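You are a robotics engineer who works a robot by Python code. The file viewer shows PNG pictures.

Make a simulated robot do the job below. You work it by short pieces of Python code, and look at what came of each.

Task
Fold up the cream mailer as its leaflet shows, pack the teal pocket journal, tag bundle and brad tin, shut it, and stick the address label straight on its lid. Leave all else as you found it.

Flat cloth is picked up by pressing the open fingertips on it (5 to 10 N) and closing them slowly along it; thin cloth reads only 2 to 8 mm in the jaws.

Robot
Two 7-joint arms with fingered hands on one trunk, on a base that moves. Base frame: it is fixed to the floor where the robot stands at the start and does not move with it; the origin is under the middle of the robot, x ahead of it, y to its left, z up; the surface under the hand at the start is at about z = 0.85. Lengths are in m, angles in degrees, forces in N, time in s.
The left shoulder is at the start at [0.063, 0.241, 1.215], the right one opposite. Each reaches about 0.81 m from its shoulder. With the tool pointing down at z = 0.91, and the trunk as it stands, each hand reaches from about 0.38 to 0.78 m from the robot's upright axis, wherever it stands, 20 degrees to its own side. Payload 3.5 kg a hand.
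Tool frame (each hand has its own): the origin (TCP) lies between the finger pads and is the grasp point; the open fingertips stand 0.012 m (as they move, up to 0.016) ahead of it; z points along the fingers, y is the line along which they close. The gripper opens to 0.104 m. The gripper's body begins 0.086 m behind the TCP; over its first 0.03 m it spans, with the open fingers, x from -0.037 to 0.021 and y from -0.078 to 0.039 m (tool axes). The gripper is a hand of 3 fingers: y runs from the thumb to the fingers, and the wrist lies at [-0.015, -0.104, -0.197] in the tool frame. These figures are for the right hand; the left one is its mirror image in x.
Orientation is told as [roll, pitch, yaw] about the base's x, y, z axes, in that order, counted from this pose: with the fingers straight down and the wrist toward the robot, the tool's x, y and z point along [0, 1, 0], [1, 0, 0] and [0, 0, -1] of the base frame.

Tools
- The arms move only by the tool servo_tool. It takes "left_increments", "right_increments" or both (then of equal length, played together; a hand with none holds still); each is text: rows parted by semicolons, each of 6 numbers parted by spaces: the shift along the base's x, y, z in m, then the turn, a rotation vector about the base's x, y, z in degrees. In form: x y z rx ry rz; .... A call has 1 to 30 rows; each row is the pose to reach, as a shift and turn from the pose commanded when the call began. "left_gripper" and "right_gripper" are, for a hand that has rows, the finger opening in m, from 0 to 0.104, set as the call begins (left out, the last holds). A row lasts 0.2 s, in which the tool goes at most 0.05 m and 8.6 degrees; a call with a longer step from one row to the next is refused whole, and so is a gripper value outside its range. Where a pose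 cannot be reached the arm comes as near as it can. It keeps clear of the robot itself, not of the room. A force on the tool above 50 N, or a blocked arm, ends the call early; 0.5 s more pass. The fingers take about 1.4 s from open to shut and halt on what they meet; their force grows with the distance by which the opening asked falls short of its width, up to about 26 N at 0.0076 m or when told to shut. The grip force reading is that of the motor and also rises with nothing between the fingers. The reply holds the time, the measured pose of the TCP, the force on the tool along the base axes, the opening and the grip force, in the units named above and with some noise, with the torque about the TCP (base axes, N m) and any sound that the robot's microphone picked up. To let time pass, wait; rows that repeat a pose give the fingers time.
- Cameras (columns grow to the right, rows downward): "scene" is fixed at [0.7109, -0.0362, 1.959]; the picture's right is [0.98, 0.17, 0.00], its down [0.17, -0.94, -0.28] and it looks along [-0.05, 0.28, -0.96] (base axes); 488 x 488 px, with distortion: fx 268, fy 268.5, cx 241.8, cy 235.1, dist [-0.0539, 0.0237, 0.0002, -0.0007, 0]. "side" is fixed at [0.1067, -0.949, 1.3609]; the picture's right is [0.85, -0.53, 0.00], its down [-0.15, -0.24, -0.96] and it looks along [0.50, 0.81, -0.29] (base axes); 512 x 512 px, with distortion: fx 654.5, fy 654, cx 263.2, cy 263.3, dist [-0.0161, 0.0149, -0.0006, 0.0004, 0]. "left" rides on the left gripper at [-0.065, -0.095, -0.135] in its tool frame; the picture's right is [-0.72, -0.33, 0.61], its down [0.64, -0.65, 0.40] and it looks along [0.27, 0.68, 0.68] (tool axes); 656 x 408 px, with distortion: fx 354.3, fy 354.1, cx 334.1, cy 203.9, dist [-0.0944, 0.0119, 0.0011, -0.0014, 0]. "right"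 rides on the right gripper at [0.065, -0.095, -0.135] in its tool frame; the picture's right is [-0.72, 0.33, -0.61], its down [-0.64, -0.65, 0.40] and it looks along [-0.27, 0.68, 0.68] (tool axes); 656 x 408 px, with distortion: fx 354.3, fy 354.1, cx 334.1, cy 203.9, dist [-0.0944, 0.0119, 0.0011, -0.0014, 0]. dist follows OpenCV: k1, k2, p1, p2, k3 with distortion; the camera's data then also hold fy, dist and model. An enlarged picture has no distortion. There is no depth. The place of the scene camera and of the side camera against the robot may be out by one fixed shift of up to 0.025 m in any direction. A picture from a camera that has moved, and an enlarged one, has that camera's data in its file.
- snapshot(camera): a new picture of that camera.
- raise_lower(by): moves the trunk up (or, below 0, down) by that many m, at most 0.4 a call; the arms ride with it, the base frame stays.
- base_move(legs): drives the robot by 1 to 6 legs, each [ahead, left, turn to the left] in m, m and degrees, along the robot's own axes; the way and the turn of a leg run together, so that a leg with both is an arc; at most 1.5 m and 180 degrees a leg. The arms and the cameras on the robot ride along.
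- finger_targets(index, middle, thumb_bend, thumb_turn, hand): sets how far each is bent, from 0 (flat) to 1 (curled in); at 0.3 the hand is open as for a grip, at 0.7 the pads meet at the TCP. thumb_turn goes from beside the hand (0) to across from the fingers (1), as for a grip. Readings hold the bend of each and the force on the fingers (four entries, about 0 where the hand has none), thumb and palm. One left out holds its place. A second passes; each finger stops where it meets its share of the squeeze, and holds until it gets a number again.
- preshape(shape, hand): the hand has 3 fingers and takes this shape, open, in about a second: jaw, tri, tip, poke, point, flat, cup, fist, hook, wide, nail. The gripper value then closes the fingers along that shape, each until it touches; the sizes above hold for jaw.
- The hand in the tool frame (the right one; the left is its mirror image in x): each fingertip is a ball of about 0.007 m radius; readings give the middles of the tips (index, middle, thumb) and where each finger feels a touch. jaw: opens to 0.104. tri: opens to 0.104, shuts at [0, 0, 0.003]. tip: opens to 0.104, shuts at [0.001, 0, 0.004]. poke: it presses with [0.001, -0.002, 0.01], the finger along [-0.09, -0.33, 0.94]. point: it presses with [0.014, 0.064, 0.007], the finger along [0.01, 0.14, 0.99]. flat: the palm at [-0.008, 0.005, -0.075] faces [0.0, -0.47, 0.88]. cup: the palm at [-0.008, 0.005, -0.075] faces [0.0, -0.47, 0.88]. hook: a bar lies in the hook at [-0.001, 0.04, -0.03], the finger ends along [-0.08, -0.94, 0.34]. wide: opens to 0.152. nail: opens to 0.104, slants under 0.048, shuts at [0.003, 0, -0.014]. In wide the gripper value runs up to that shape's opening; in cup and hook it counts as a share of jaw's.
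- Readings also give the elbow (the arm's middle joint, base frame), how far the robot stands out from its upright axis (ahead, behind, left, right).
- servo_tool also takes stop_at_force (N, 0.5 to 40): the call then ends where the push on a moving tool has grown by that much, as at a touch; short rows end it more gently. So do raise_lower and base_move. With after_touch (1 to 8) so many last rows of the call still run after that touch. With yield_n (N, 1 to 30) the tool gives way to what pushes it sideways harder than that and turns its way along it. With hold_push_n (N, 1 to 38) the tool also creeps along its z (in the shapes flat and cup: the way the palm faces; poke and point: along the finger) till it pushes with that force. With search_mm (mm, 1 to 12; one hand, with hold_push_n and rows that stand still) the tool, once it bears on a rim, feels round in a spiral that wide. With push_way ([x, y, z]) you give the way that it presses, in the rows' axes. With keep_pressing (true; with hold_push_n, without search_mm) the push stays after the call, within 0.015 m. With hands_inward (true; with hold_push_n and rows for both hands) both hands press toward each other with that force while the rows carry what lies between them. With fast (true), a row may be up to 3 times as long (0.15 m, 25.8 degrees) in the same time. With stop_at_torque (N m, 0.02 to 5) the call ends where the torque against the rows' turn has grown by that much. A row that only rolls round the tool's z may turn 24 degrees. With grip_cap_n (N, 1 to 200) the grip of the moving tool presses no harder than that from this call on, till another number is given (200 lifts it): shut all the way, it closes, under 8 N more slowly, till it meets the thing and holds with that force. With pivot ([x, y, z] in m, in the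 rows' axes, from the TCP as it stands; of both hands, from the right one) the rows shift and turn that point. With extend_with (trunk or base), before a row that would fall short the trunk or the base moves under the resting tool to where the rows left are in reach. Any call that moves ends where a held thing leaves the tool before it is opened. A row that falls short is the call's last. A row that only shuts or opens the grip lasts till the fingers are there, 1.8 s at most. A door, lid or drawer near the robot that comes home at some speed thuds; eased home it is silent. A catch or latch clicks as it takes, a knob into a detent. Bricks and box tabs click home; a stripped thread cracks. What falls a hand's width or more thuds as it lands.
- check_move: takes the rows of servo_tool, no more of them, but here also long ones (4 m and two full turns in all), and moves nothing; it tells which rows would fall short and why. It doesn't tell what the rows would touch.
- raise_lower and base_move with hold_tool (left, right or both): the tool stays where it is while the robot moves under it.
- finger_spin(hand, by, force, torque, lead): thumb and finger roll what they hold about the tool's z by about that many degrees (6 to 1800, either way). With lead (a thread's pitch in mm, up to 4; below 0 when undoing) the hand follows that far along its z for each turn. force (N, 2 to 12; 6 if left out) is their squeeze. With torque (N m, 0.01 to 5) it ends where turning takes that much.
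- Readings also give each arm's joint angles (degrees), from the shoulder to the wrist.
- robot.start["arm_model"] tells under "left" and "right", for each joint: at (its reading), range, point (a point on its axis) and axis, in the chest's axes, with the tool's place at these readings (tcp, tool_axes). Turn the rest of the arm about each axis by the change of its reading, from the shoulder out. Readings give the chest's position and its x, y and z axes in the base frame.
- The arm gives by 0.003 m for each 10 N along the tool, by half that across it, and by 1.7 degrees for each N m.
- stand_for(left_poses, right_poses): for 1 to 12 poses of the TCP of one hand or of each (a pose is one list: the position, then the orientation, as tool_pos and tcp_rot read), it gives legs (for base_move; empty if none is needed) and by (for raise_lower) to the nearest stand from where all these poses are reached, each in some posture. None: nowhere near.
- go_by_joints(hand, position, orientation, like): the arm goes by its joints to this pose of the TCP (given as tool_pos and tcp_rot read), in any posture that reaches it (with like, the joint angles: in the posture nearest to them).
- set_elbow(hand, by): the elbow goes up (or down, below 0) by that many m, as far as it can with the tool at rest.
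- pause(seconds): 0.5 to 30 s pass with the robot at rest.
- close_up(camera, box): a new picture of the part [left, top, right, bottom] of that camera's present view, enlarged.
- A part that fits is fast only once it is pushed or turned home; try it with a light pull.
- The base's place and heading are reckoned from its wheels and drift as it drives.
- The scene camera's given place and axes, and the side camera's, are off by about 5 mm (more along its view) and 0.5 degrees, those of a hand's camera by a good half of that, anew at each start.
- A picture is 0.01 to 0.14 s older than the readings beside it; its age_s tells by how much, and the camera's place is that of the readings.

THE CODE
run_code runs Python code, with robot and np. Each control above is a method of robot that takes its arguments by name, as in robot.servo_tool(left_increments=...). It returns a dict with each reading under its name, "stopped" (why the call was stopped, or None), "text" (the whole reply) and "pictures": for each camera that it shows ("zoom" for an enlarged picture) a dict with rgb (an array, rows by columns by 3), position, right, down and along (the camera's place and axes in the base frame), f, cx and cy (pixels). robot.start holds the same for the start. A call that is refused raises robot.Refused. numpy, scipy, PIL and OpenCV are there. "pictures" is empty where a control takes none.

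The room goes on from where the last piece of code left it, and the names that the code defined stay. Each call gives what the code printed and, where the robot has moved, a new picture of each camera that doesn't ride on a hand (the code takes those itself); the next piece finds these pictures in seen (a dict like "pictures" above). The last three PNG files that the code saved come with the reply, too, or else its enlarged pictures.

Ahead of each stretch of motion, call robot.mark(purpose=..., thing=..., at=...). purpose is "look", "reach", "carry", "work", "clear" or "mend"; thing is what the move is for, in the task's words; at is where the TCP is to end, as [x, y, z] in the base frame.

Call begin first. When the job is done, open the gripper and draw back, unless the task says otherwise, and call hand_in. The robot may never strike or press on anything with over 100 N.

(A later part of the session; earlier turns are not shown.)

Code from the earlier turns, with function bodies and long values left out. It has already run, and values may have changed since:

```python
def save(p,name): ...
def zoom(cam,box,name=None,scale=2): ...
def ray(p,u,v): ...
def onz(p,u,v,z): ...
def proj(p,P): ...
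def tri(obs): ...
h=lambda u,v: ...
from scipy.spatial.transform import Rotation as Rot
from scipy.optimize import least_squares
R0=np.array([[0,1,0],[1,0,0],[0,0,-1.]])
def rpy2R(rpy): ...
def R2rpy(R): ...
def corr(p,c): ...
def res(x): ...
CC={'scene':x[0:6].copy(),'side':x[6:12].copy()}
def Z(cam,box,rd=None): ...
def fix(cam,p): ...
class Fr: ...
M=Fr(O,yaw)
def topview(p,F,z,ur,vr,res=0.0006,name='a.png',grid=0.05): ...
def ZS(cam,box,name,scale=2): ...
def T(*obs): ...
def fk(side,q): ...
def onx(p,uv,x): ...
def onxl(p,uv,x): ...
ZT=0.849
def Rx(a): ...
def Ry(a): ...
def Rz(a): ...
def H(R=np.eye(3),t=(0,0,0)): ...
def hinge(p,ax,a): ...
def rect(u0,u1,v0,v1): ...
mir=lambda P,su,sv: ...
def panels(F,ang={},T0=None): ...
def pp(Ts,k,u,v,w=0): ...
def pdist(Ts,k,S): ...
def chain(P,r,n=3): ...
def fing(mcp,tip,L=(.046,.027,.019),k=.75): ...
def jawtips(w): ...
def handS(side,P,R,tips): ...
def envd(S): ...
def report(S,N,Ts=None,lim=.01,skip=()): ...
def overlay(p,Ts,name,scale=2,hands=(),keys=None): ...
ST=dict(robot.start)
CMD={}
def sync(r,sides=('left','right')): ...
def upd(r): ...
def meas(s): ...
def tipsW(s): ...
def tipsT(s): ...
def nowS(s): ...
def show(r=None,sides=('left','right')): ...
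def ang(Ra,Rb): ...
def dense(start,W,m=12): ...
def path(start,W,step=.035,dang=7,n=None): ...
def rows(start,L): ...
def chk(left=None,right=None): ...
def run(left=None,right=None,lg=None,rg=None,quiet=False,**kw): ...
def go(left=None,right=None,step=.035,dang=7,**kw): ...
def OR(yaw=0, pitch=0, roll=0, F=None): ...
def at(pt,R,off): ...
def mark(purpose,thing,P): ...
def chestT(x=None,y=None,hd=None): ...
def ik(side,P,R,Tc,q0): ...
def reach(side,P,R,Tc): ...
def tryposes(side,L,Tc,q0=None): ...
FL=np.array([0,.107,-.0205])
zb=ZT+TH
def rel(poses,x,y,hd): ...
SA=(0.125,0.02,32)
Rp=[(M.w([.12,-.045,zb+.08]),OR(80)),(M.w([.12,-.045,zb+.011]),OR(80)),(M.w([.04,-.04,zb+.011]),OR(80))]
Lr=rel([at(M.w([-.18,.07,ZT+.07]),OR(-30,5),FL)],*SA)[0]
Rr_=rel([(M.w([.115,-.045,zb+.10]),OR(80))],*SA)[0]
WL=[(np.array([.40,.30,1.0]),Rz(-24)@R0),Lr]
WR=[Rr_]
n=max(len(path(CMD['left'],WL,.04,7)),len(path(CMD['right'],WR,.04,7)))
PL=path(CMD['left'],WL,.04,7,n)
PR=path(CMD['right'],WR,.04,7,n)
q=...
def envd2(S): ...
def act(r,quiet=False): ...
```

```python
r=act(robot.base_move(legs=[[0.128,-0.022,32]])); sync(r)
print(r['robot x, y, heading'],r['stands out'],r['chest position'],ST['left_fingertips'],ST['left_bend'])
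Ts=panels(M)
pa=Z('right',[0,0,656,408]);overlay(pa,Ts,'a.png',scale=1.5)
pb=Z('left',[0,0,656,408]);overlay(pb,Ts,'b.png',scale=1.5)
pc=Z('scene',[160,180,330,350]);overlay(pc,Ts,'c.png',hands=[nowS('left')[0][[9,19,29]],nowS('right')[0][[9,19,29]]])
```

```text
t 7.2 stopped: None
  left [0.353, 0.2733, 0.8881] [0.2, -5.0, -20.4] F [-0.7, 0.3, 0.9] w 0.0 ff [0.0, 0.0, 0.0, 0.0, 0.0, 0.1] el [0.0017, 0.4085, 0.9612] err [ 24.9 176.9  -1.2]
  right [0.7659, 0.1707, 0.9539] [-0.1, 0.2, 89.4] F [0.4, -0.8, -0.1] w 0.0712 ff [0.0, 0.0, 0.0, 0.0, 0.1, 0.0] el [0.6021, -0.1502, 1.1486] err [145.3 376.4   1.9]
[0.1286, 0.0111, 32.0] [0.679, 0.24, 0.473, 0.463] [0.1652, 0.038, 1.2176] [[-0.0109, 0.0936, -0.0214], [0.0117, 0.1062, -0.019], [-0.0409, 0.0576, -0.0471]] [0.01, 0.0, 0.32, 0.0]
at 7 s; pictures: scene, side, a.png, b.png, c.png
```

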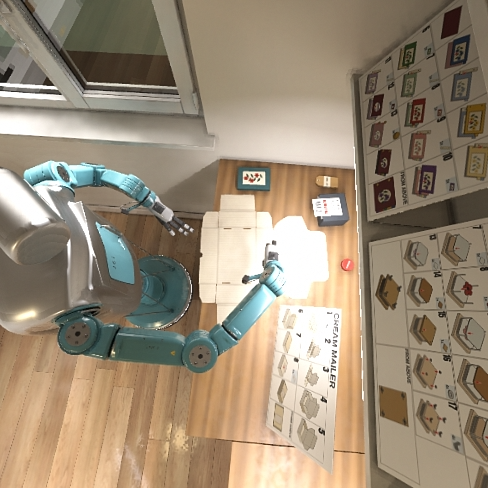

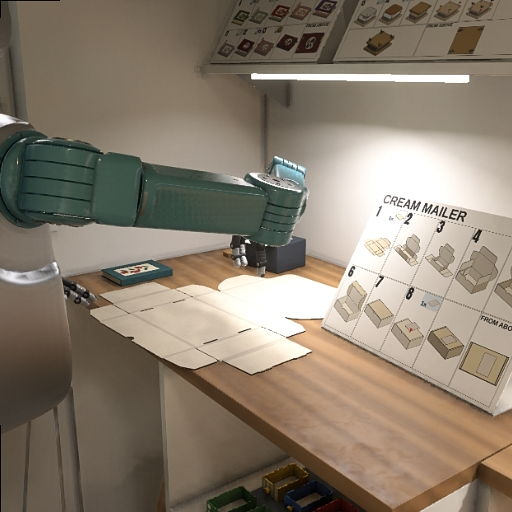

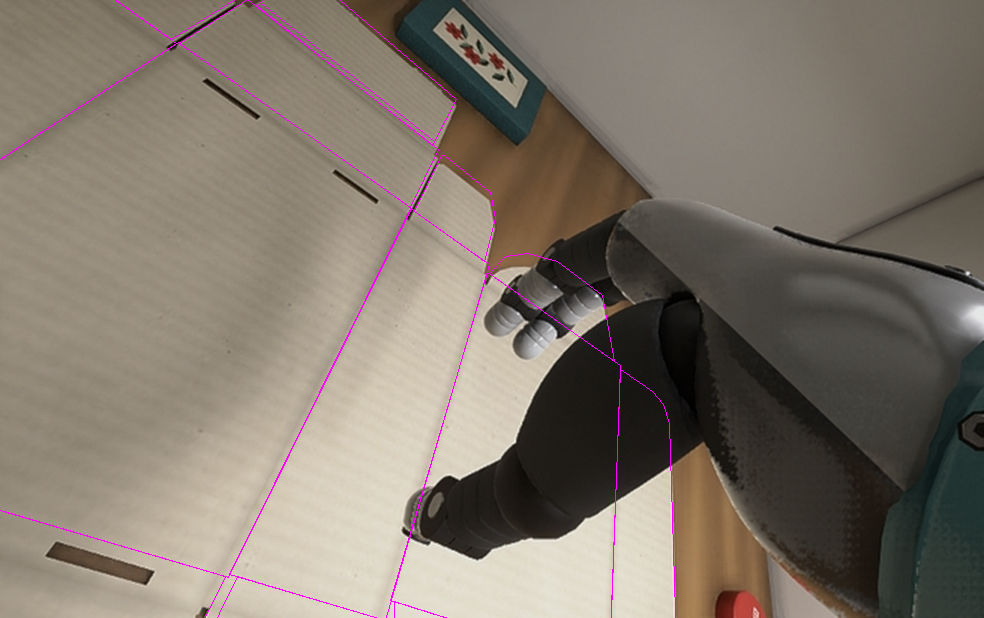

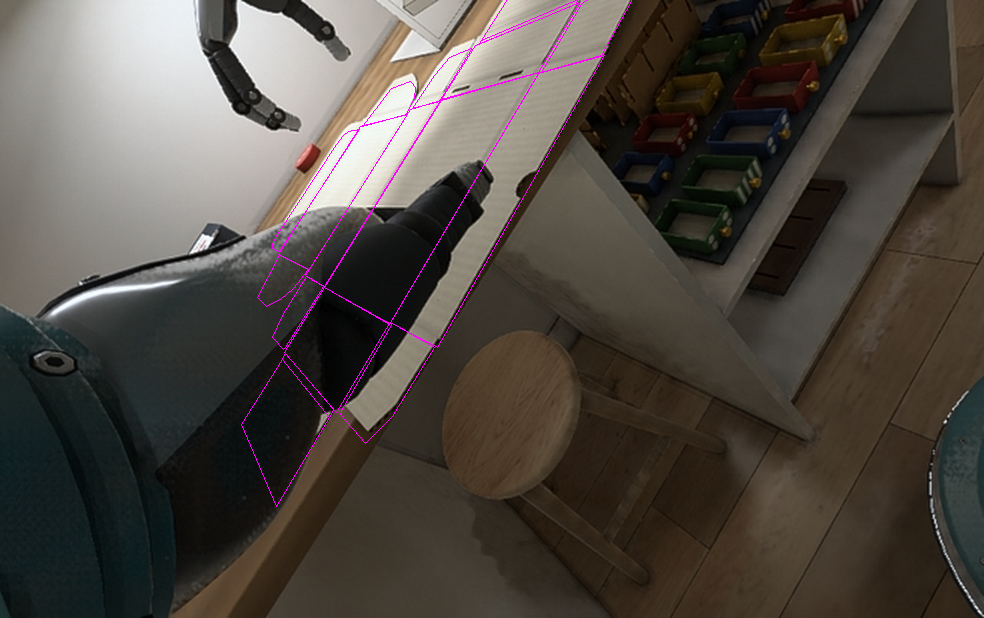

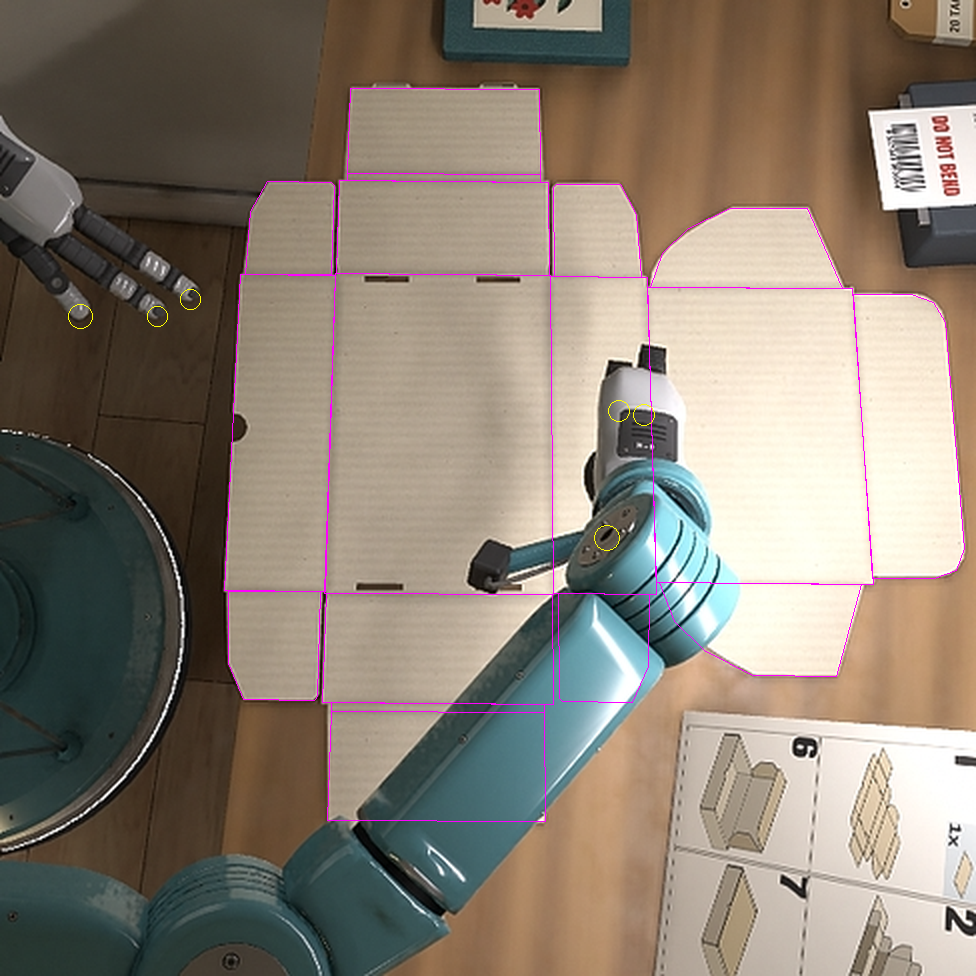

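```python
hs=lambda u,v,s:((u+.5)/s-.5,(v+.5)/s-.5)
zt=.852
obsR=[((231,98),(-.042,.1145)),((355.5,186),(.042,.1145)),((168,48),(-.0815,.1185)),((409,218),(.0815,.1185)),((100,563),(.042,-.1145)),((486,283),(.1555,.110)),((456,101),(.074,.2715)),((204,607),(.082,-.1185))]
obsL=[((511,76),(-.042,-.1145)),((461,89),(.042,-.1145)),((368,431),(-.135,.1925)),((517,195),(-.152,.0115))]
for p,ob in((pa,obsR),(pb,obsL)):
    for uv,q in ob: print(q,((M.l(onz(p,*hs(*uv,1.5),zt))[:2]-q)*1000).round(1))
tl=tipsW('left')
for uv,P in zip([(153,309),(187,294),(78,310)],tl): print(((onz(pc,*h(*uv),P[2])-P)*1000).round(1))
pd_=ZS('side',[50,265,110,315],'a.png'); print(proj(pd_,tl)*2+.5)
pe=ZS('side',[215,225,285,285],'b.png'); print(proj(pe,tipsW('right'))*2+.5)
```

```text
(-0.042, 0.1145) [-0.3 -9.9]
(0.042, 0.1145) [ -0.2 -10.9]
(-0.0815, 0.1185) [ 0.8 -9.8]
(0.0815, 0.1185) [  0.9 -10.7]
(0.042, -0.1145) [ -3.8 -11.1]
(0.1555, 0.11) [ -0.9 -11.9]
(0.074, 0.2715) [ 0.2 -5.5]
(0.082, -0.1185) [ -4.5 -11.7]
(-0.042, -0.1145) [ 0.1 -8.1]
(0.042, -0.1145) [  2.1 -10.8]
(-0.135, 0.1925) [ 2.3 -7.2]
(-0.152, 0.0115) [ 5.9 -9.3]
[-4.4  4.8  0. ]
[-3.6  3.3  0. ]
[-2.7  4.2  0. ]
[[656.3217 733.3504]
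 [782.9235 670.2265]
 [265.1952 654.9422]]
[[375.023  656.9923]
 [474.1862 630.1543]
 [708.4478 789.3122]]
at 7 s; pictures: a.png, b.png
```

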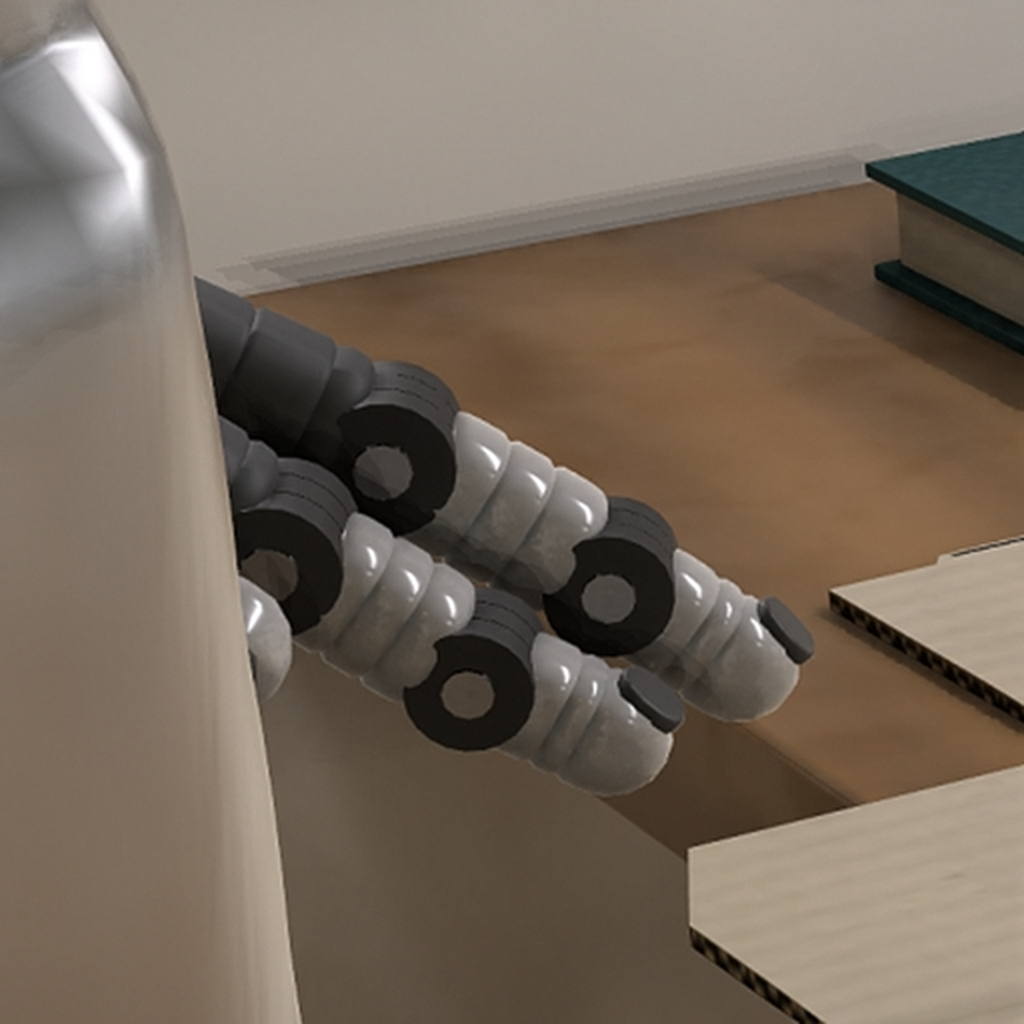

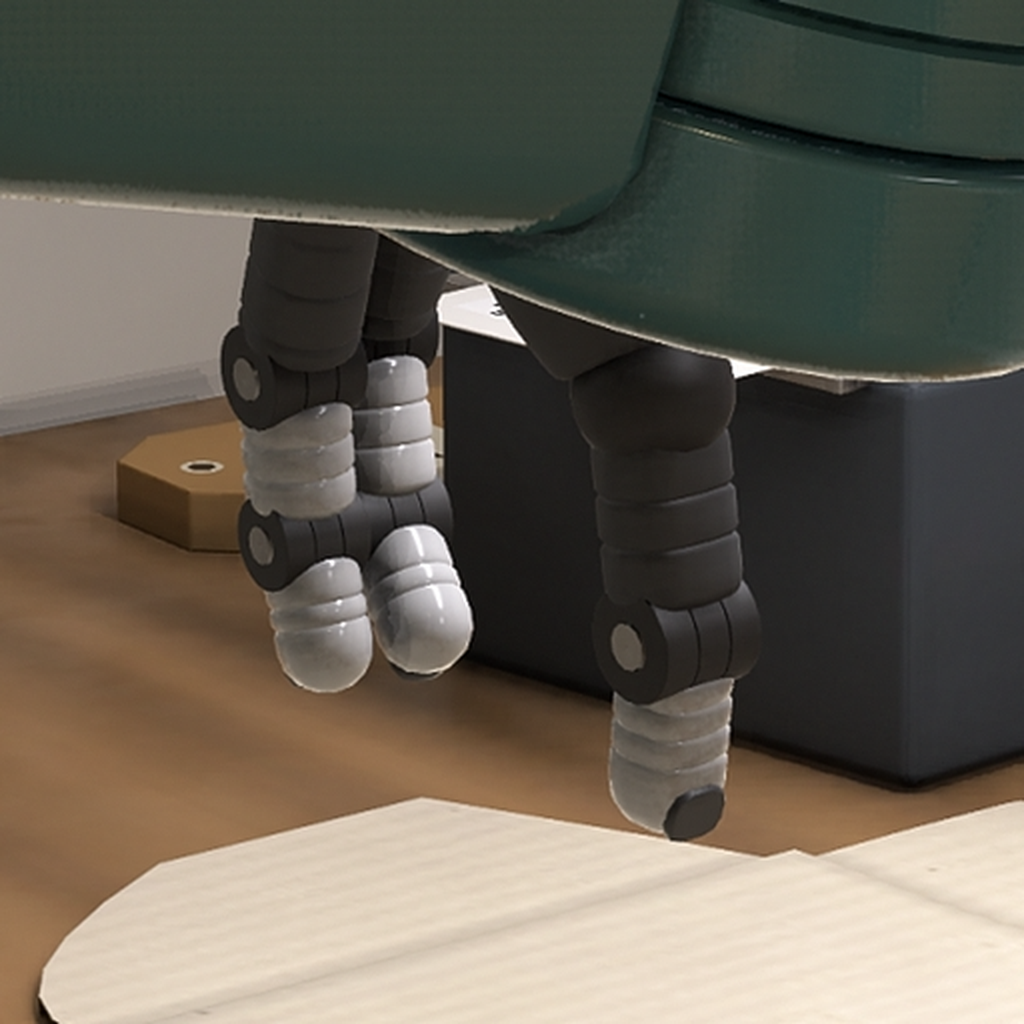

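```python
def Dm(x,c=(.6,.2,0)):
    c=np.array(c);R=Rz(x[2]);return H(R,c-R@c+[x[0],x[1],x[3] if len(x)>3 else 0])
def ap(D,P): return np.array(P,float)@D[:3,:3].T+D[:3,3]
tr=tipsW('right')
fx=[(pd_,(614,737),tl[0]),(pd_,(742,666),tl[1]),(pe,(324,646),tr[0]),(pe,(423,624),tr[1]),(pe,(669,782),tr[2])]
fx2=[(pc,uv,P) for uv,P in zip([(153,309),(187,294),(78,310)],tl)]
def res(x):
    D=Dm(x);Di=np.linalg.inv(D);r=[]
    for p,ob in((pa,obsR),(pb,obsL)):
        for uv,q in ob: r+=list((proj(p,ap(Di,M.w([*q,zt])))[0]-hs(*uv,1.5))/1.5)
    for p,uv,P in fx: r+=list((proj(p,ap(D,P))[0]-h(*uv))/4)
    for p,uv,P in fx2: r+=list((proj(p,ap(D,P))[0]-h(*uv))/1.5)
    return np.array(r)
s=least_squares(res,np.zeros(4),x_scale=[.001,.001,.1,.001],loss='soft_l1');print(s.x,res(s.x).round(1))
DR=Dm(s.x[:3])
lib2=r'''
def meas(s):
    return ap(DR,ST[s+'_tool_pos']),DR[:3,:3]@rpy2R(ST[s+'_tcp_rot'])
def sync(r=None,sides=('left','right')):
    for s in sides: CMD[s]=meas(s)
def rows(start,L):
    Q=DR[:3,:3]
    return '; '.join(' '.join('%.5f'%a for a in np.r_[Q.T@(P-start[0]),Q.T@Rot.from_matrix(R@start[1].T).as_rotvec(degrees=True)]) for P,R in L)
def Z(cam,box):
    r=robot.close_up(camera=cam,box=[int(b) for b in box]); p=fix(cam,r['pictures']['zoom'])
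    if cam not in CC:
        p['position']=ap(DR,p['position'])
        for k in('right','down','along'):p[k]=DR[:3,:3]@p[k]
    return p
def show(r=None,sides=('left','right')):
    r=r or ST
    print('t',r.get('t'),'stopped:',r.get('stopped'))
    for k in r:
        if k not in robot.start and 'joints allow' not in k: print('  ',k,r[k])
    for s in sides:
        P,R=meas(s)
        print(' ',s,'uvz',((M.l(P)-[0,0,ZT])*1000).round(1),'F',r[s+'_wrist_force'],'w',r[s+'_width'],'ff',r[s+'_finger forces'],'el',np.round(r[s+'_elbow'],2),'err',((P-CMD[s][0])*1000).round(1),round(ang(R,CMD[s][1]),1))
def tipsM(s): return ((M.l(tipsW(s))-[0,0,ZT])*1000).round(1)
def mark(purpose,thing,P): robot.mark(purpose=purpose,thing=thing,at=[round(float(a),3) for a in ap(np.linalg.inv(DR),P)])
def chestT(x=None,y=None,hd=None):
    T=H(np.array(ST['chest axes']).T,ST['chest position'])
    if x is None: return DR@T
    a,b,c=ST['robot x, y, heading'];return H(Rz(hd),(x,y,0))@np.linalg.inv(H(Rz(c),(a,b,0)))@T
def W(u,v,z,F=None): return (F or M).w([u,v,ZT+z])
def box(cam,P,size):
    p=fix(cam,robot.start['pictures'][cam]);c=proj(p,P)[0];n=p['rgb'].shape[0]
    c=np.clip(c,size/2,n-size/2);return [c[0]-size/2,c[1]-size/2,c[0]+size/2,c[1]+size/2]
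'''
open('lib2.py','w').write(lib2);exec(lib2);sync();show();print(tipsM('left'),tipsM('right'))
```

```text
[-0.0006  0.0096  1.0622 -0.0015] [ 1.1 -0.3  0.9 -0.   0.7 -1.2  0.2 -0.   0.6  0.   1.1  0.7  1.   2.2  1.4  0.6  1.  -1.5  0.9 -0.9 -0.6 -0.7  1.7  0.5  1.9 -0.8  1.3  0.1  0.4  0.   0.2
 -0.6 -0.5 -0.9  1.8 -0.4  1.5 -1.3  1.2 -0.4]
t 7.2 stopped: None
  left uvz [-273.2  125.1   39.1] F [-0.7, 0.3, 0.9] w 0.0 ff [0.0, 0.0, 0.0, 0.0, 0.0, 0.1] el [0.   0.41 0.96] err [0. 0. 0.] 0.0
  right uvz [119.8 -37.9 104.9] F [0.4, -0.8, -0.1] w 0.0712 ff [0.0, 0.0, 0.0, 0.0, 0.1, 0.0] el [ 0.6  -0.15  1.15] err [0. 0. 0.] 0.0
[[-198.5   71.3   68.5]
 [-176.4   84.9   67.3]
 [-246.4   63.4   90.9]] [[120.7   4.3  99.8]
 [137.4   2.1 101.3]
 [112.7 -80.5 101.8]]
at 7 s; pictures: none, as the robot has not moved
```

```python
FLAT=np.array([[.0109,.0936,-.0214],[-.0117,.1062,-.019],[.0409,.0576,-.0471]])
mL=np.array([.0117,.1062,-.019]); mR=np.array([-.0117,.1062,-.019])
RL=OR(-30,5)
WL=[at(W(-.178,.075,.01),RL,mL),at(W(-.162,.068,-.02),RL,mL),at(W(-.135,.06,-.021),RL,mL)]
WR=[(W(.117,-.04,.024),OR(82))]
PL=path(CMD['left'],WL,.022);PR=path(CMD['right'],WR,n=len(PL))
Ts=panels(M)
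for P,R in PL: print(report(*handS('left',P,R,FLAT),Ts,.012),end='')
print(chk(left=PL,right=PR))
mark('reach','cream mailer',WL[-1][0])
r=run(left=PL,right=PR); print(tipsM('left'),tipsM('right'))
r=run(right=path(CMD['right'],[(W(.117,-.04,.004),OR(82))],.003),stop_at_force=7); print(tipsM('right'))
```

```text
{}{}{}{}{'F': ('middle', 10)}{'F': ('middle', -2)}every row is in reach
left fingertips at the last pose, as now bent (base frame): [[0.479, 0.214, 0.829], [0.499, 0.229, 0.828], [0.433, 0.201, 0.852]]
right fingertips at the last pose, as now bent (base frame): [[0.758, 0.211, 0.868], [0.775, 0.211, 0.868], [0.765, 0.126, 0.869]]
t 8.8 stopped: None
   left_touch [None, [0.0137, 0.0902, -0.0444], None]
  left uvz [-228.6  101.3  -50. ] F [-0.5, -0.4, -0.4] w 0.0 ff [0.0, 0.4, 0.0, 0.1, 0.0, 0.0] el [0.02 0.37 0.94] err [ 2.5 -0.2 -0.8] 0.2
  right uvz [117.6 -37.6  23.6] F [0.5, 0.6, -0.1] w 0.0712 ff [0.0, 0.1, 0.0, 0.0, 0.1, 0.0] el [ 0.59 -0.14  1.11] err [ 0.2  2.4 -0.4] 0.2
[[-154.8   46.3  -20.7]
 [-132.4   59.6  -22. ]
 [-202.7   39.3    1.8]] [[117.7   4.6  18.6]
 [134.5   2.7  20. ]
 [111.2 -80.4  20.4]]
t 10.4 stopped: stopped in row 6 (right hand): the force on the tool changed by as much as was asked; the commanded pose now lies on the row's line, as far along as the tool got
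   right_touch [None, [-0.008, 0.0426, 0.0114], None]
   stopped in row 6 (right hand) the force on the tool changed by as much as was asked; the commanded pose now lies on the row's line, as far along as the tool got
  left uvz [-228.7  102.   -50.5] F [-0.4, -0.7, 0.5] w 0.0 ff [0.0, 0.0, 0.1, 0.1, 0.0, 0.0] el [0.02 0.37 0.94] err [ 2.3  0.5 -1.3] 0.1
  right uvz [119.  -40.   16.1] F [0.1, 0.0, 0.6] w 0.0716 ff [0.0, 1.3, 0.1, 0.0, 0.1, 0.1] el [ 0.59 -0.14  1.1 ] err [0. 0. 0.] 0.0
[[119.1   2.3  11.4]
 [135.9   0.3  12.9]
 [112.6 -82.7  12.6]]
at 10 s; pictures: scene, side
```

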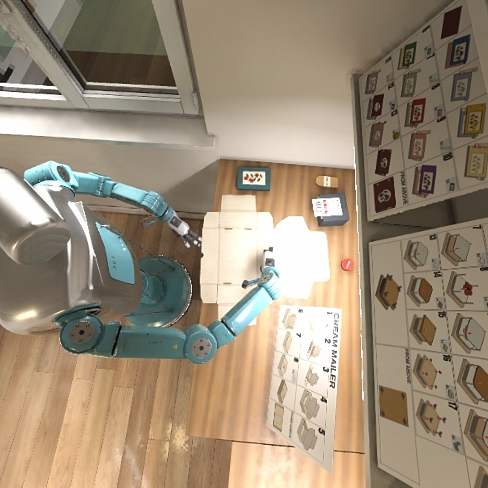

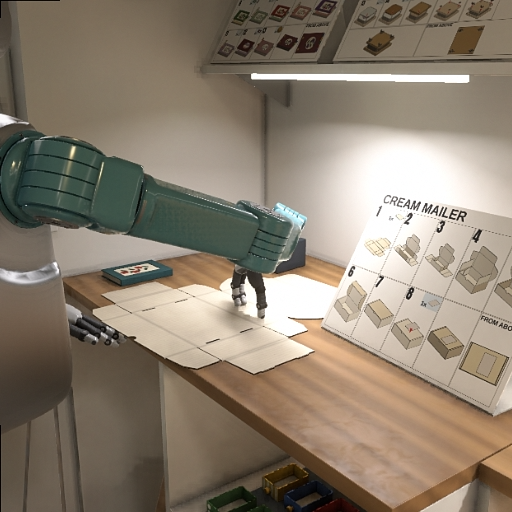

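```python
DR[2,3]-=.0015
for s_ in CMD: CMD[s_]=(CMD[s_][0]-[0,0,.0015],CMD[s_][1])
mark('work','cream mailer',CMD['right'][0])
r=run(right=[CMD['right']]*4,hold_push_n=8,keep_pressing=True); print(tipsM('right'))
def arcB(th,rad=.214,off=.011,v=.06):
    a=np.radians(th);return W(.081-rad*np.cos(a)-off*np.sin(a),v,.0015+rad*np.sin(a)-off*np.cos(a))
WL=[at(arcB(t,off=.017 if t<15 else .013),RL,mL) for t in(5,12,20,28)]
mark('work','cream mailer',WL[-1][0])
r=go(left=WL,step=.015); print(tipsM('left'))
Ts=panels(M,{'B':28},hinge((.081,0,0),(0,1,0),28))
pa=Z('side',[60,200,330,400]);overlay(pa,Ts,'a.png')
```

```text
t 11.4 stopped: None
   left_mean force [-0.33, 0.29, -0.07]
   right_mean force [0.86, -0.21, 5.47]
   right_still pressing with 8
   right_touch [None, [-0.0091, 0.0422, 0.012], [0.0044, -0.0492, 0.0108]]
  left uvz [-228.8  101.9  -51.9] F [-0.3, -0.2, -0.6] w 0.0 ff [0.0, 0.0, 0.1, 0.1, 0.0, 0.0] el [0.02 0.37 0.94] err [ 2.2  0.4 -1.2] 0.1
  right uvz [118.6 -39.4  13.8] F [1.3, 0.2, 8.2] w 0.0713 ff [0.0, 5.9, 0.0, 0.1, 2.4, 0.0] el [ 0.59 -0.14  1.11] err [0. 0. 0.] 0.0
[[118.3   2.8   9.2]
 [135.1   1.1  10.6]
 [112.5 -82.2  10.2]]
t 13.6 stopped: None
   left_touch [None, [0.0126, 0.0962, -0.0384], None]
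   right_still pressing with 8
   right_touch [[0.0096, 0.0446, 0.0117], [-0.006, 0.042, 0.0113], [0.0045, -0.0482, 0.0109]]
  left uvz [-208.   101.5   61.4] F [-0.3, -0.9, -0.9] w 0.0 ff [0.1, 1.5, 0.1, 0.0, 0.0, 0.0] el [0.09 0.39 0.95] err [ 2.2 -0.  -0.9] 0.2
  right uvz [119.7 -39.   15.7] F [0.9, -0.1, 7.9] w 0.0695 ff [0.6, 4.5, 0.1, 0.0, 3.6, 0.0] el [ 0.59 -0.14  1.11] err [1.  0.6 1.9] 0.2
[[-134.2   46.4   90.5]
 [-111.3   58.3   91.6]
 [-182.1   39.3  113.1]]
at 14 s; pictures: scene, side, a.png
```

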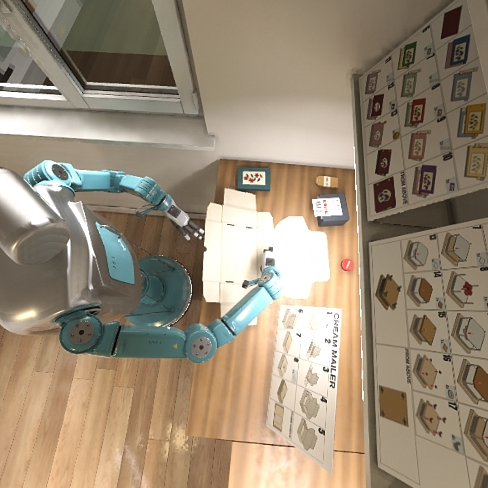

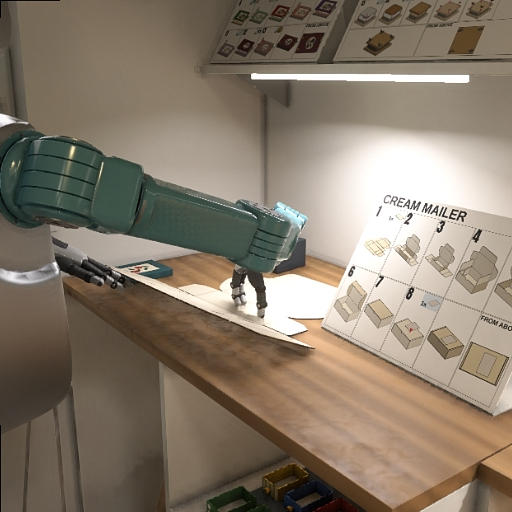

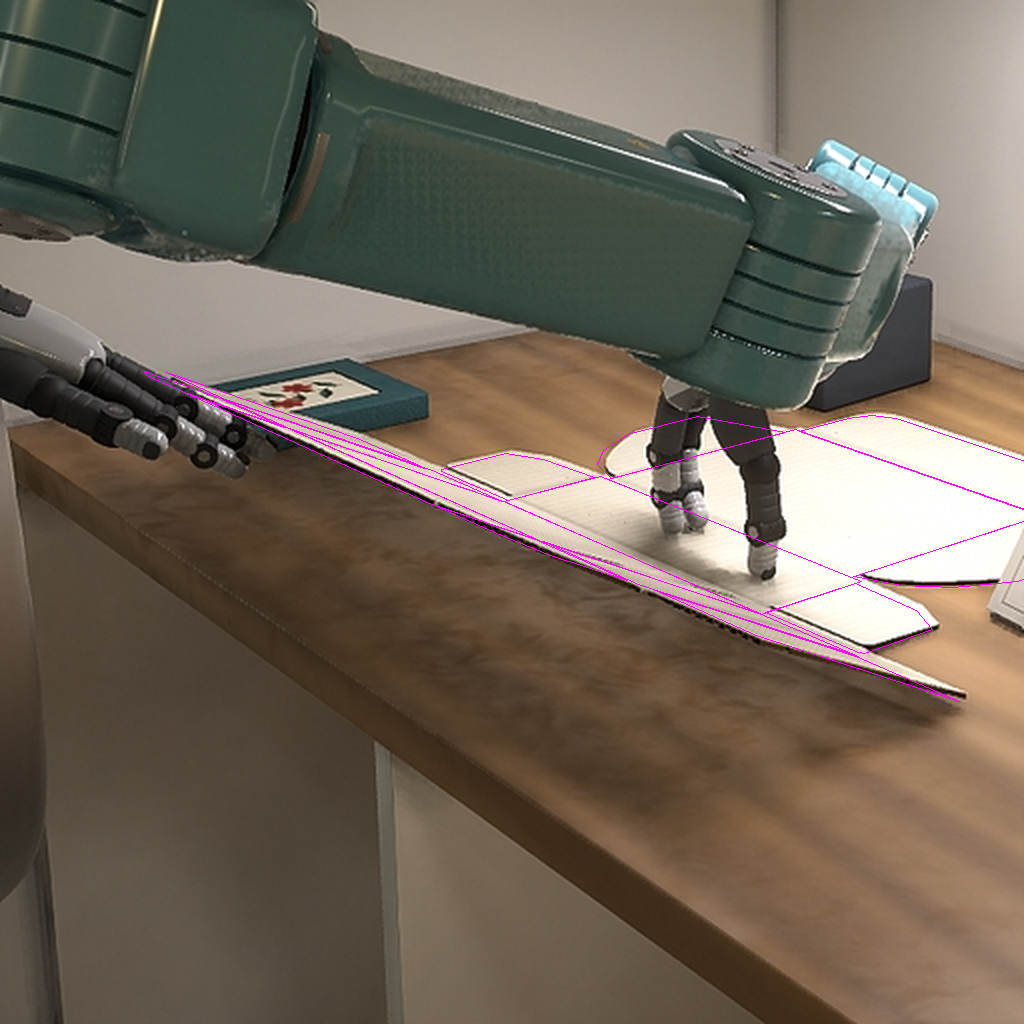

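```python
def RLp(p): return OR(-30,p)
WL=[at(arcB(t,off=o),RLp(p),mL) for t,o,p in((38,.011,6),(48,.0095,8),(56,.009,9),(62,.009,10))]
Ts=panels(M,{'B':62},hinge((.081,0,0),(0,1,0),62))
print(report(*nowS('right'),Ts,.03),chk(left=path(CMD['left'],WL,.02)))
mark('work','cream mailer',WL[-1][0])
r=go(left=WL,step=.018); print(tipsM('left'))
pa=Z('side',[60,150,330,400]);overlay(pa,Ts,'a.png')
pb=Z('right',[0,0,656,408]);overlay(pb,Ts,'b.png',scale=1)
```

```text
{'table': ('index', 4), 'base': ('cam', 12), 'F': ('cam', 13), 'B': ('index', 1), 'lid': ('middle', 13), 'eFR': ('cam', 10), 'eBR': ('thumb', 28), 'SR': ('cam', 10)} every row is in reach
left fingertips at the last pose, as now bent (base frame): [[0.588, 0.229, 1.036], [0.61, 0.244, 1.038], [0.54, 0.216, 1.055]]
t 15.7 stopped: None
   left_touch [None, [0.0155, 0.1136, -0.018], None]
   right_still pressing with 8
   right_touch [None, [-0.0077, 0.0419, 0.0117], [0.004, -0.0477, 0.0108]]
  left uvz [-119.4   98.9  149.3] F [-0.2, 0.5, -1.3] w 0.0 ff [0.0, 1.5, 0.1, 0.0, 0.1, 0.0] el [0.19 0.4  0.99] err [ 1.9 -1.3  0.2] 0.4
  right uvz [119.4 -38.9  15.5] F [0.3, -0.3, 8.0] w 0.0721 ff [0.1, 4.4, 0.0, 0.1, 4.1, 0.1] el [ 0.59 -0.14  1.11] err [0.7 0.6 1.7] 0.2
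[[-48.4  44.8 186.3]
 [-26.1  58.5 184.8]
 [-97.9  38.9 205.4]]
at 16 s; pictures: scene, side, a.png, b.png
```

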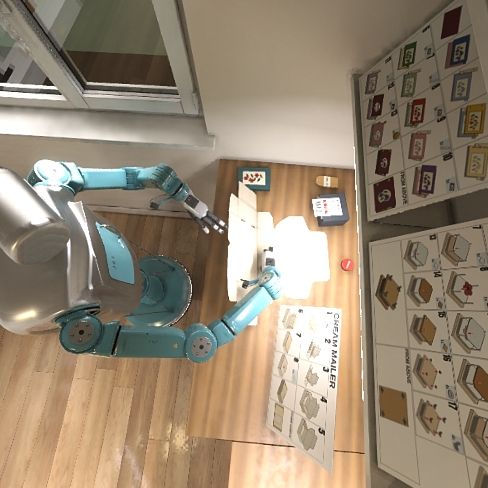

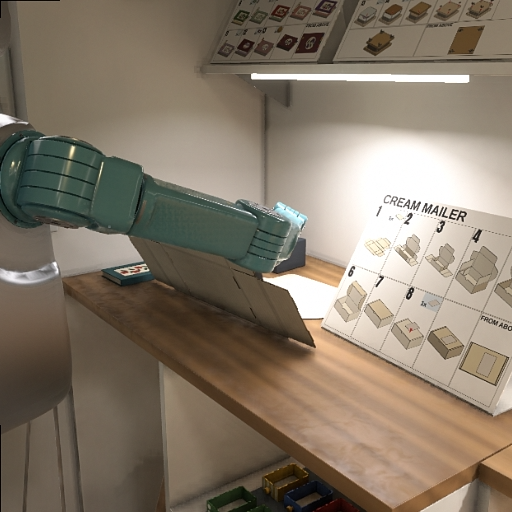

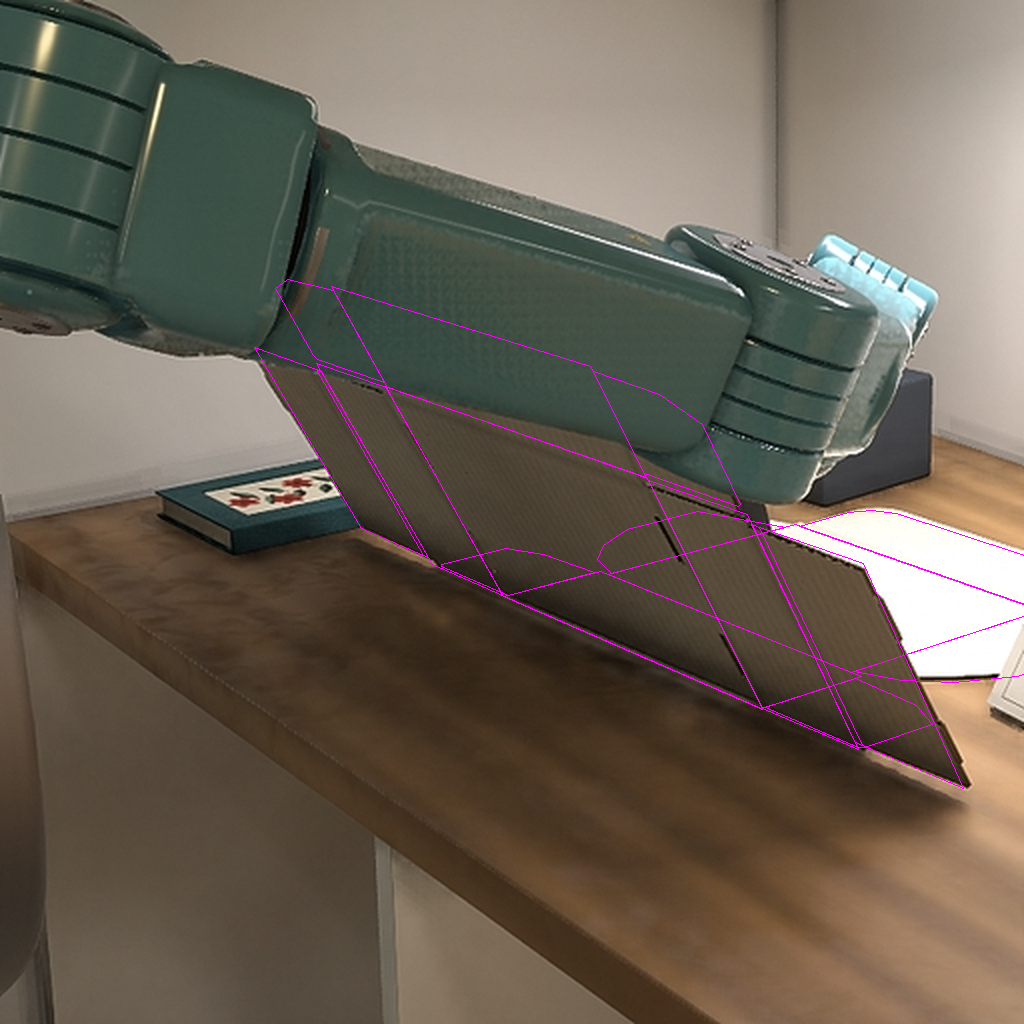

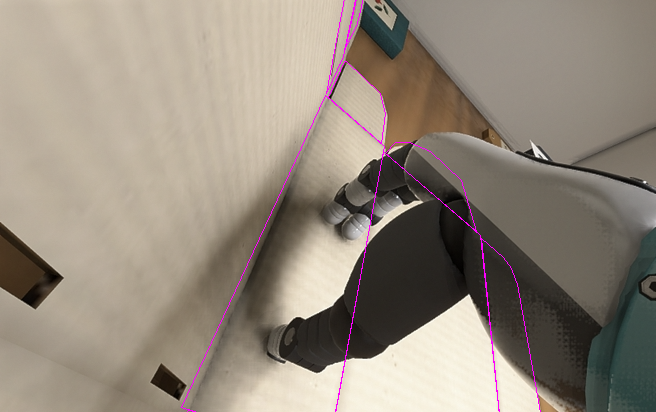

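```python
WL=[at(arcB(48,off=.011),RLp(8),mL),at(arcB(34,off=.016),RLp(6),mL),at(arcB(18,off=.02),RLp(5),mL),at(W(-.137,.06,-.025),RL,mL)]
mark('clear','cream mailer',WL[-1][0])
r=go(left=WL,step=.03); print(tipsM('left'))
pa=Z('side',[60,150,330,400])
im=[]
Ts=panels(M,{'B':42},hinge((.081,0,0),(0,1,0),42));overlay(pa,Ts,'a.png')
```

```text
t 18.1 stopped: None
   right_still pressing with 8
   right_touch [[0.0083, 0.0442, 0.0116], [-0.0074, 0.0401, 0.0117], [0.0043, -0.0439, 0.0117]]
  left uvz [-231.    99.   -56.6] F [-0.1, 0.3, 0.2] w 0.0 ff [0.1, 0.0, 0.0, 0.0, 0.0, 0.0] el [0.02 0.38 0.94] err [ 2.5 -2.5 -3.4] 0.3
  right uvz [116.9 -37.6  15.1] F [-0.6, 0.8, 8.1] w 0.0666 ff [1.3, 1.4, 0.0, 0.1, 4.8, 0.0] el [ 0.59 -0.13  1.11] err [-1.9  1.5  1.3] 0.5
[[-157.3   43.7  -27.1]
 [-135.8   56.4  -26.5]
 [-205.6   37.    -4.5]]
at 18 s; pictures: scene, side, a.png
```

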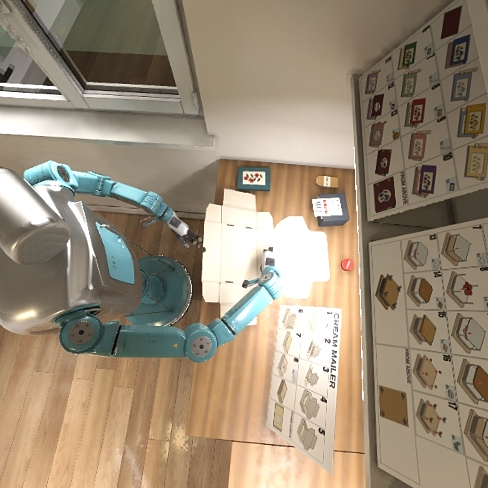

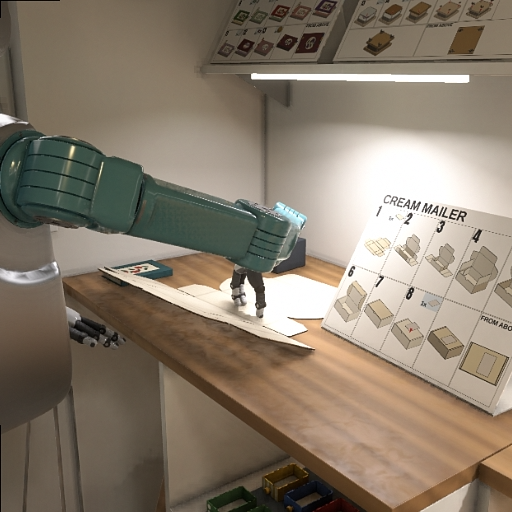

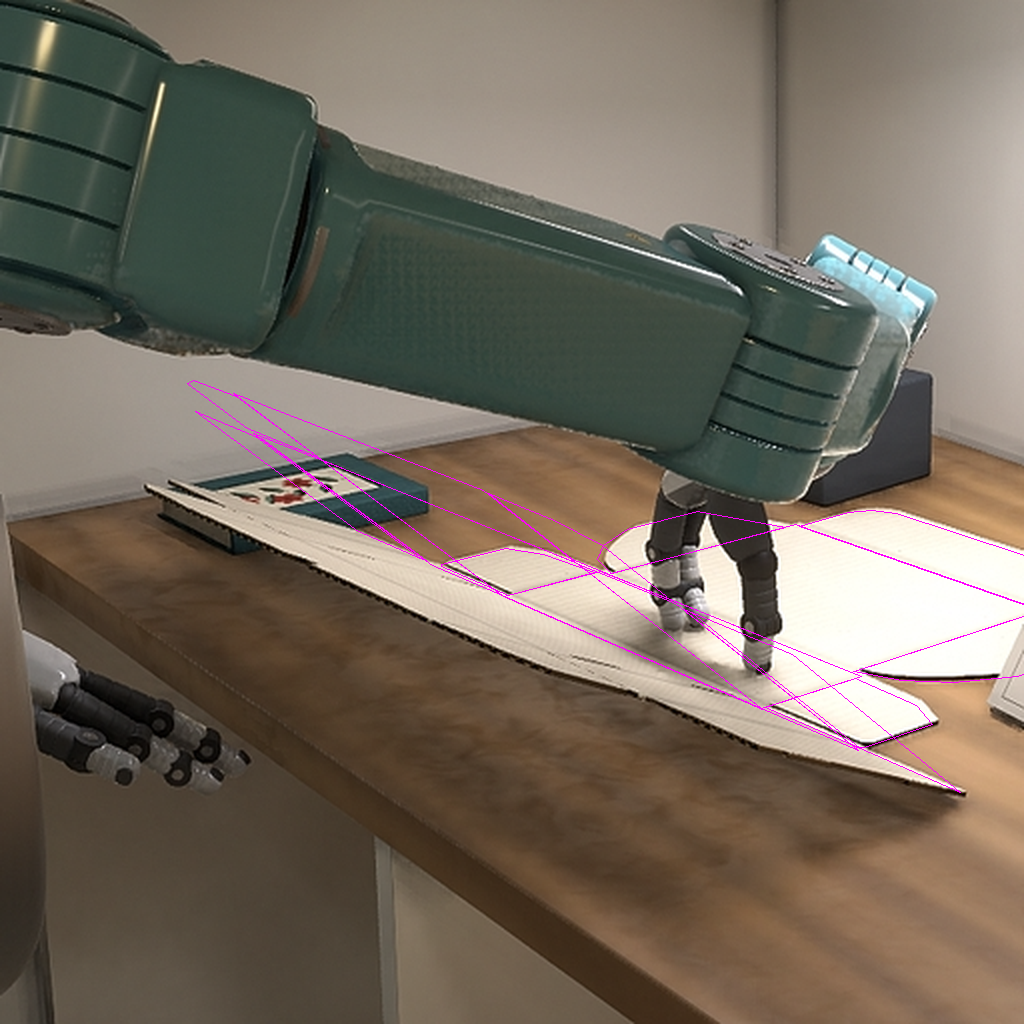

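```python
lib3=r'''
def mk(x):
    F=Fr((x['x'],x['y']),x['yaw']);return panels(F,x,hinge((.081,0,0),(0,1,0),x.get('tilt',0)))
def fit(x0,free,picks,prior=None):
    sc=np.array([.001 if k in'xy' else 1 for k in free])
    def f(z):
        x=dict(x0);x.update(zip(free,z*sc));Ts=mk(x);r=[]
        for p,uv,s_,k,q in picks: r+=list((proj(p,pp(Ts,k,*q))[0]+.5)*s_-.5-np.array(uv))
        r+=list((z-z0)*.02)
        return np.array(r)
    z0=np.array([x0.get(k,0) for k in free])/sc
    s=least_squares(f,z0,loss='soft_l1',f_scale=2);x=dict(x0);x.update(zip(free,s.x*sc))
    print({k:round(float(x[k]),4 if k in 'xy' else 1) for k in free},f(s.x)[:2*len(picks)].round(0));return x
'''
open('lib3.py','w').write(lib3);exec(lib3)
X0=dict(x=M.o[0],y=M.o[1],yaw=M.yaw,B=26,tilt=26)
pc=Z('scene',[185,175,345,335])
X1=fit(X0,['x','y','tilt','F'],[(pa,(964,794),2,'IR',(.074,-.2715)),(pa,(636,695),2,'F',(-.152,-.1175)),(pa,(758,746),2,'eFR',(-.135,-.1925)),(pa,(146,487),2,'eFL',(-.135,.1925)),(pa,(171,481),2,'IL',(-.074,.2715)),(pa,(316,566),2,'F',(-.152,-.0115))])
X1['B']=X1['tilt'];overlay(pc,mk(X1),'a.png')
```

```text
{'x': 0.6486, 'y': 0.1987, 'tilt': 24.4, 'F': -0.2} [  10.    1. -202.  -68. -201.  -68.    3.    2.    3.    1.   -1.    6.]
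at 18 s; pictures: a.png
```

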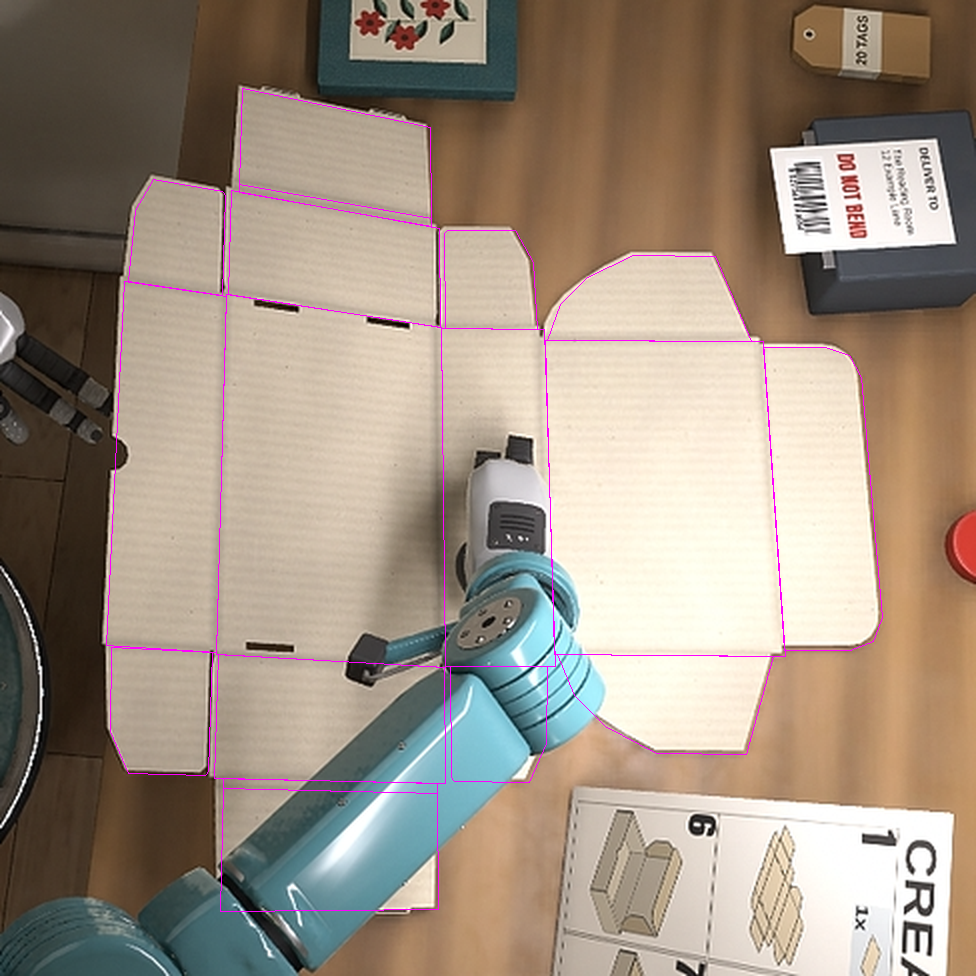

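```python
M=Fr((.6465,.2005),9.6)
Ro=OR(80)
WR=[(W(.108,-.037,.045),Ro),(W(.06,-.033,.068),Ro),(W(.0,-.028,.072),Ro),(W(-.017,-.025,.045),Ro),(W(-.02,-.025,.018),Ro)]
PR=path(CMD['right'],WR,.022)
for P,R in PR: print(report(*handS('right',P,R,jawtips(.06)),panels(M,{'B':25},hinge((.081,0,0),(0,1,0),25)),.008),end='')
mark('reach','cream mailer',WR[-1][0])
r=run(right=PR,rg=.06)
mark('work','cream mailer',WR[-1][0])
r=run(right=[CMD['right']]*5,hold_push_n=16,keep_pressing=True); print(tipsM('right'),tipsM('left'))
Ts=panels(M,{'B':25})
pa=Z('side',[60,150,330,400]);overlay(pa,Ts,'a.png')
pc=Z('scene',[185,175,345,335]);overlay(pc,Ts,'b.png')
```

```text
{}{}{}{}{}{}{}{'base': ('thumb', -3)}{'base': ('thumb', -9)}{'table': ('index', 7), 'base': ('thumb', -9)}t 19.0 stopped: stopped in row 3 (right hand): the held thing left the tool; the commanded pose is now the measured one
   stopped in row 3 (right hand) the held thing left the tool; the commanded pose is now the measured one
  left uvz [-234.6   99.6  -55.7] F [0.3, -0.1, -0.1] w 0.0 ff [0.1, 0.0, 0.0, 0.0, 0.0, 0.1] el [0.02 0.38 0.94] err [ 4.  -2.6 -2.5] 0.2
  right uvz [110.2 -38.4  25.3] F [1.1, -0.1, 0.6] w 0.0573 ff [0.1, 0.1, 0.1, 0.0, 0.0, 0.1] el [ 0.59 -0.14  1.11] err [0. 0. 0.] 0.0
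t 20.5 stopped: None
   left_mean force [-0.3, -0.05, -0.04]
   right_mean force [-0.46, -1.2, 8.98]
   right_still pressing with 16
   right_touch [[0.01, 0.0392, 0.0118], [-0.0083, 0.0344, 0.0122], [0.0046, -0.0441, 0.0101]]
  left uvz [-236.1   99.6  -54.7] F [0.5, 0.2, 0.4] w 0.0 ff [0.0, 0.0, 0.0, 0.1, 0.1, 0.0] el [0.02 0.38 0.94] err [ 2.6 -2.8 -1.5] 0.4
  right uvz [111.8 -36.   14.4] F [-1.0, -1.9, 16.5] w 0.0601 ff [1.8, 5.8, 0.0, 0.0, 8.7, 0.0] el [ 0.59 -0.14  1.11] err [0. 0. 0.] 0.0
[[111.4   0.1  10.2]
 [128.4  -1.9  10.5]
 [104.4 -74.4  11.1]] [[-162.4   44.4  -25.3]
 [-140.9   57.   -24.5]
 [-210.7   37.6   -2.6]]
at 21 s; pictures: scene, side, a.png, b.png
```

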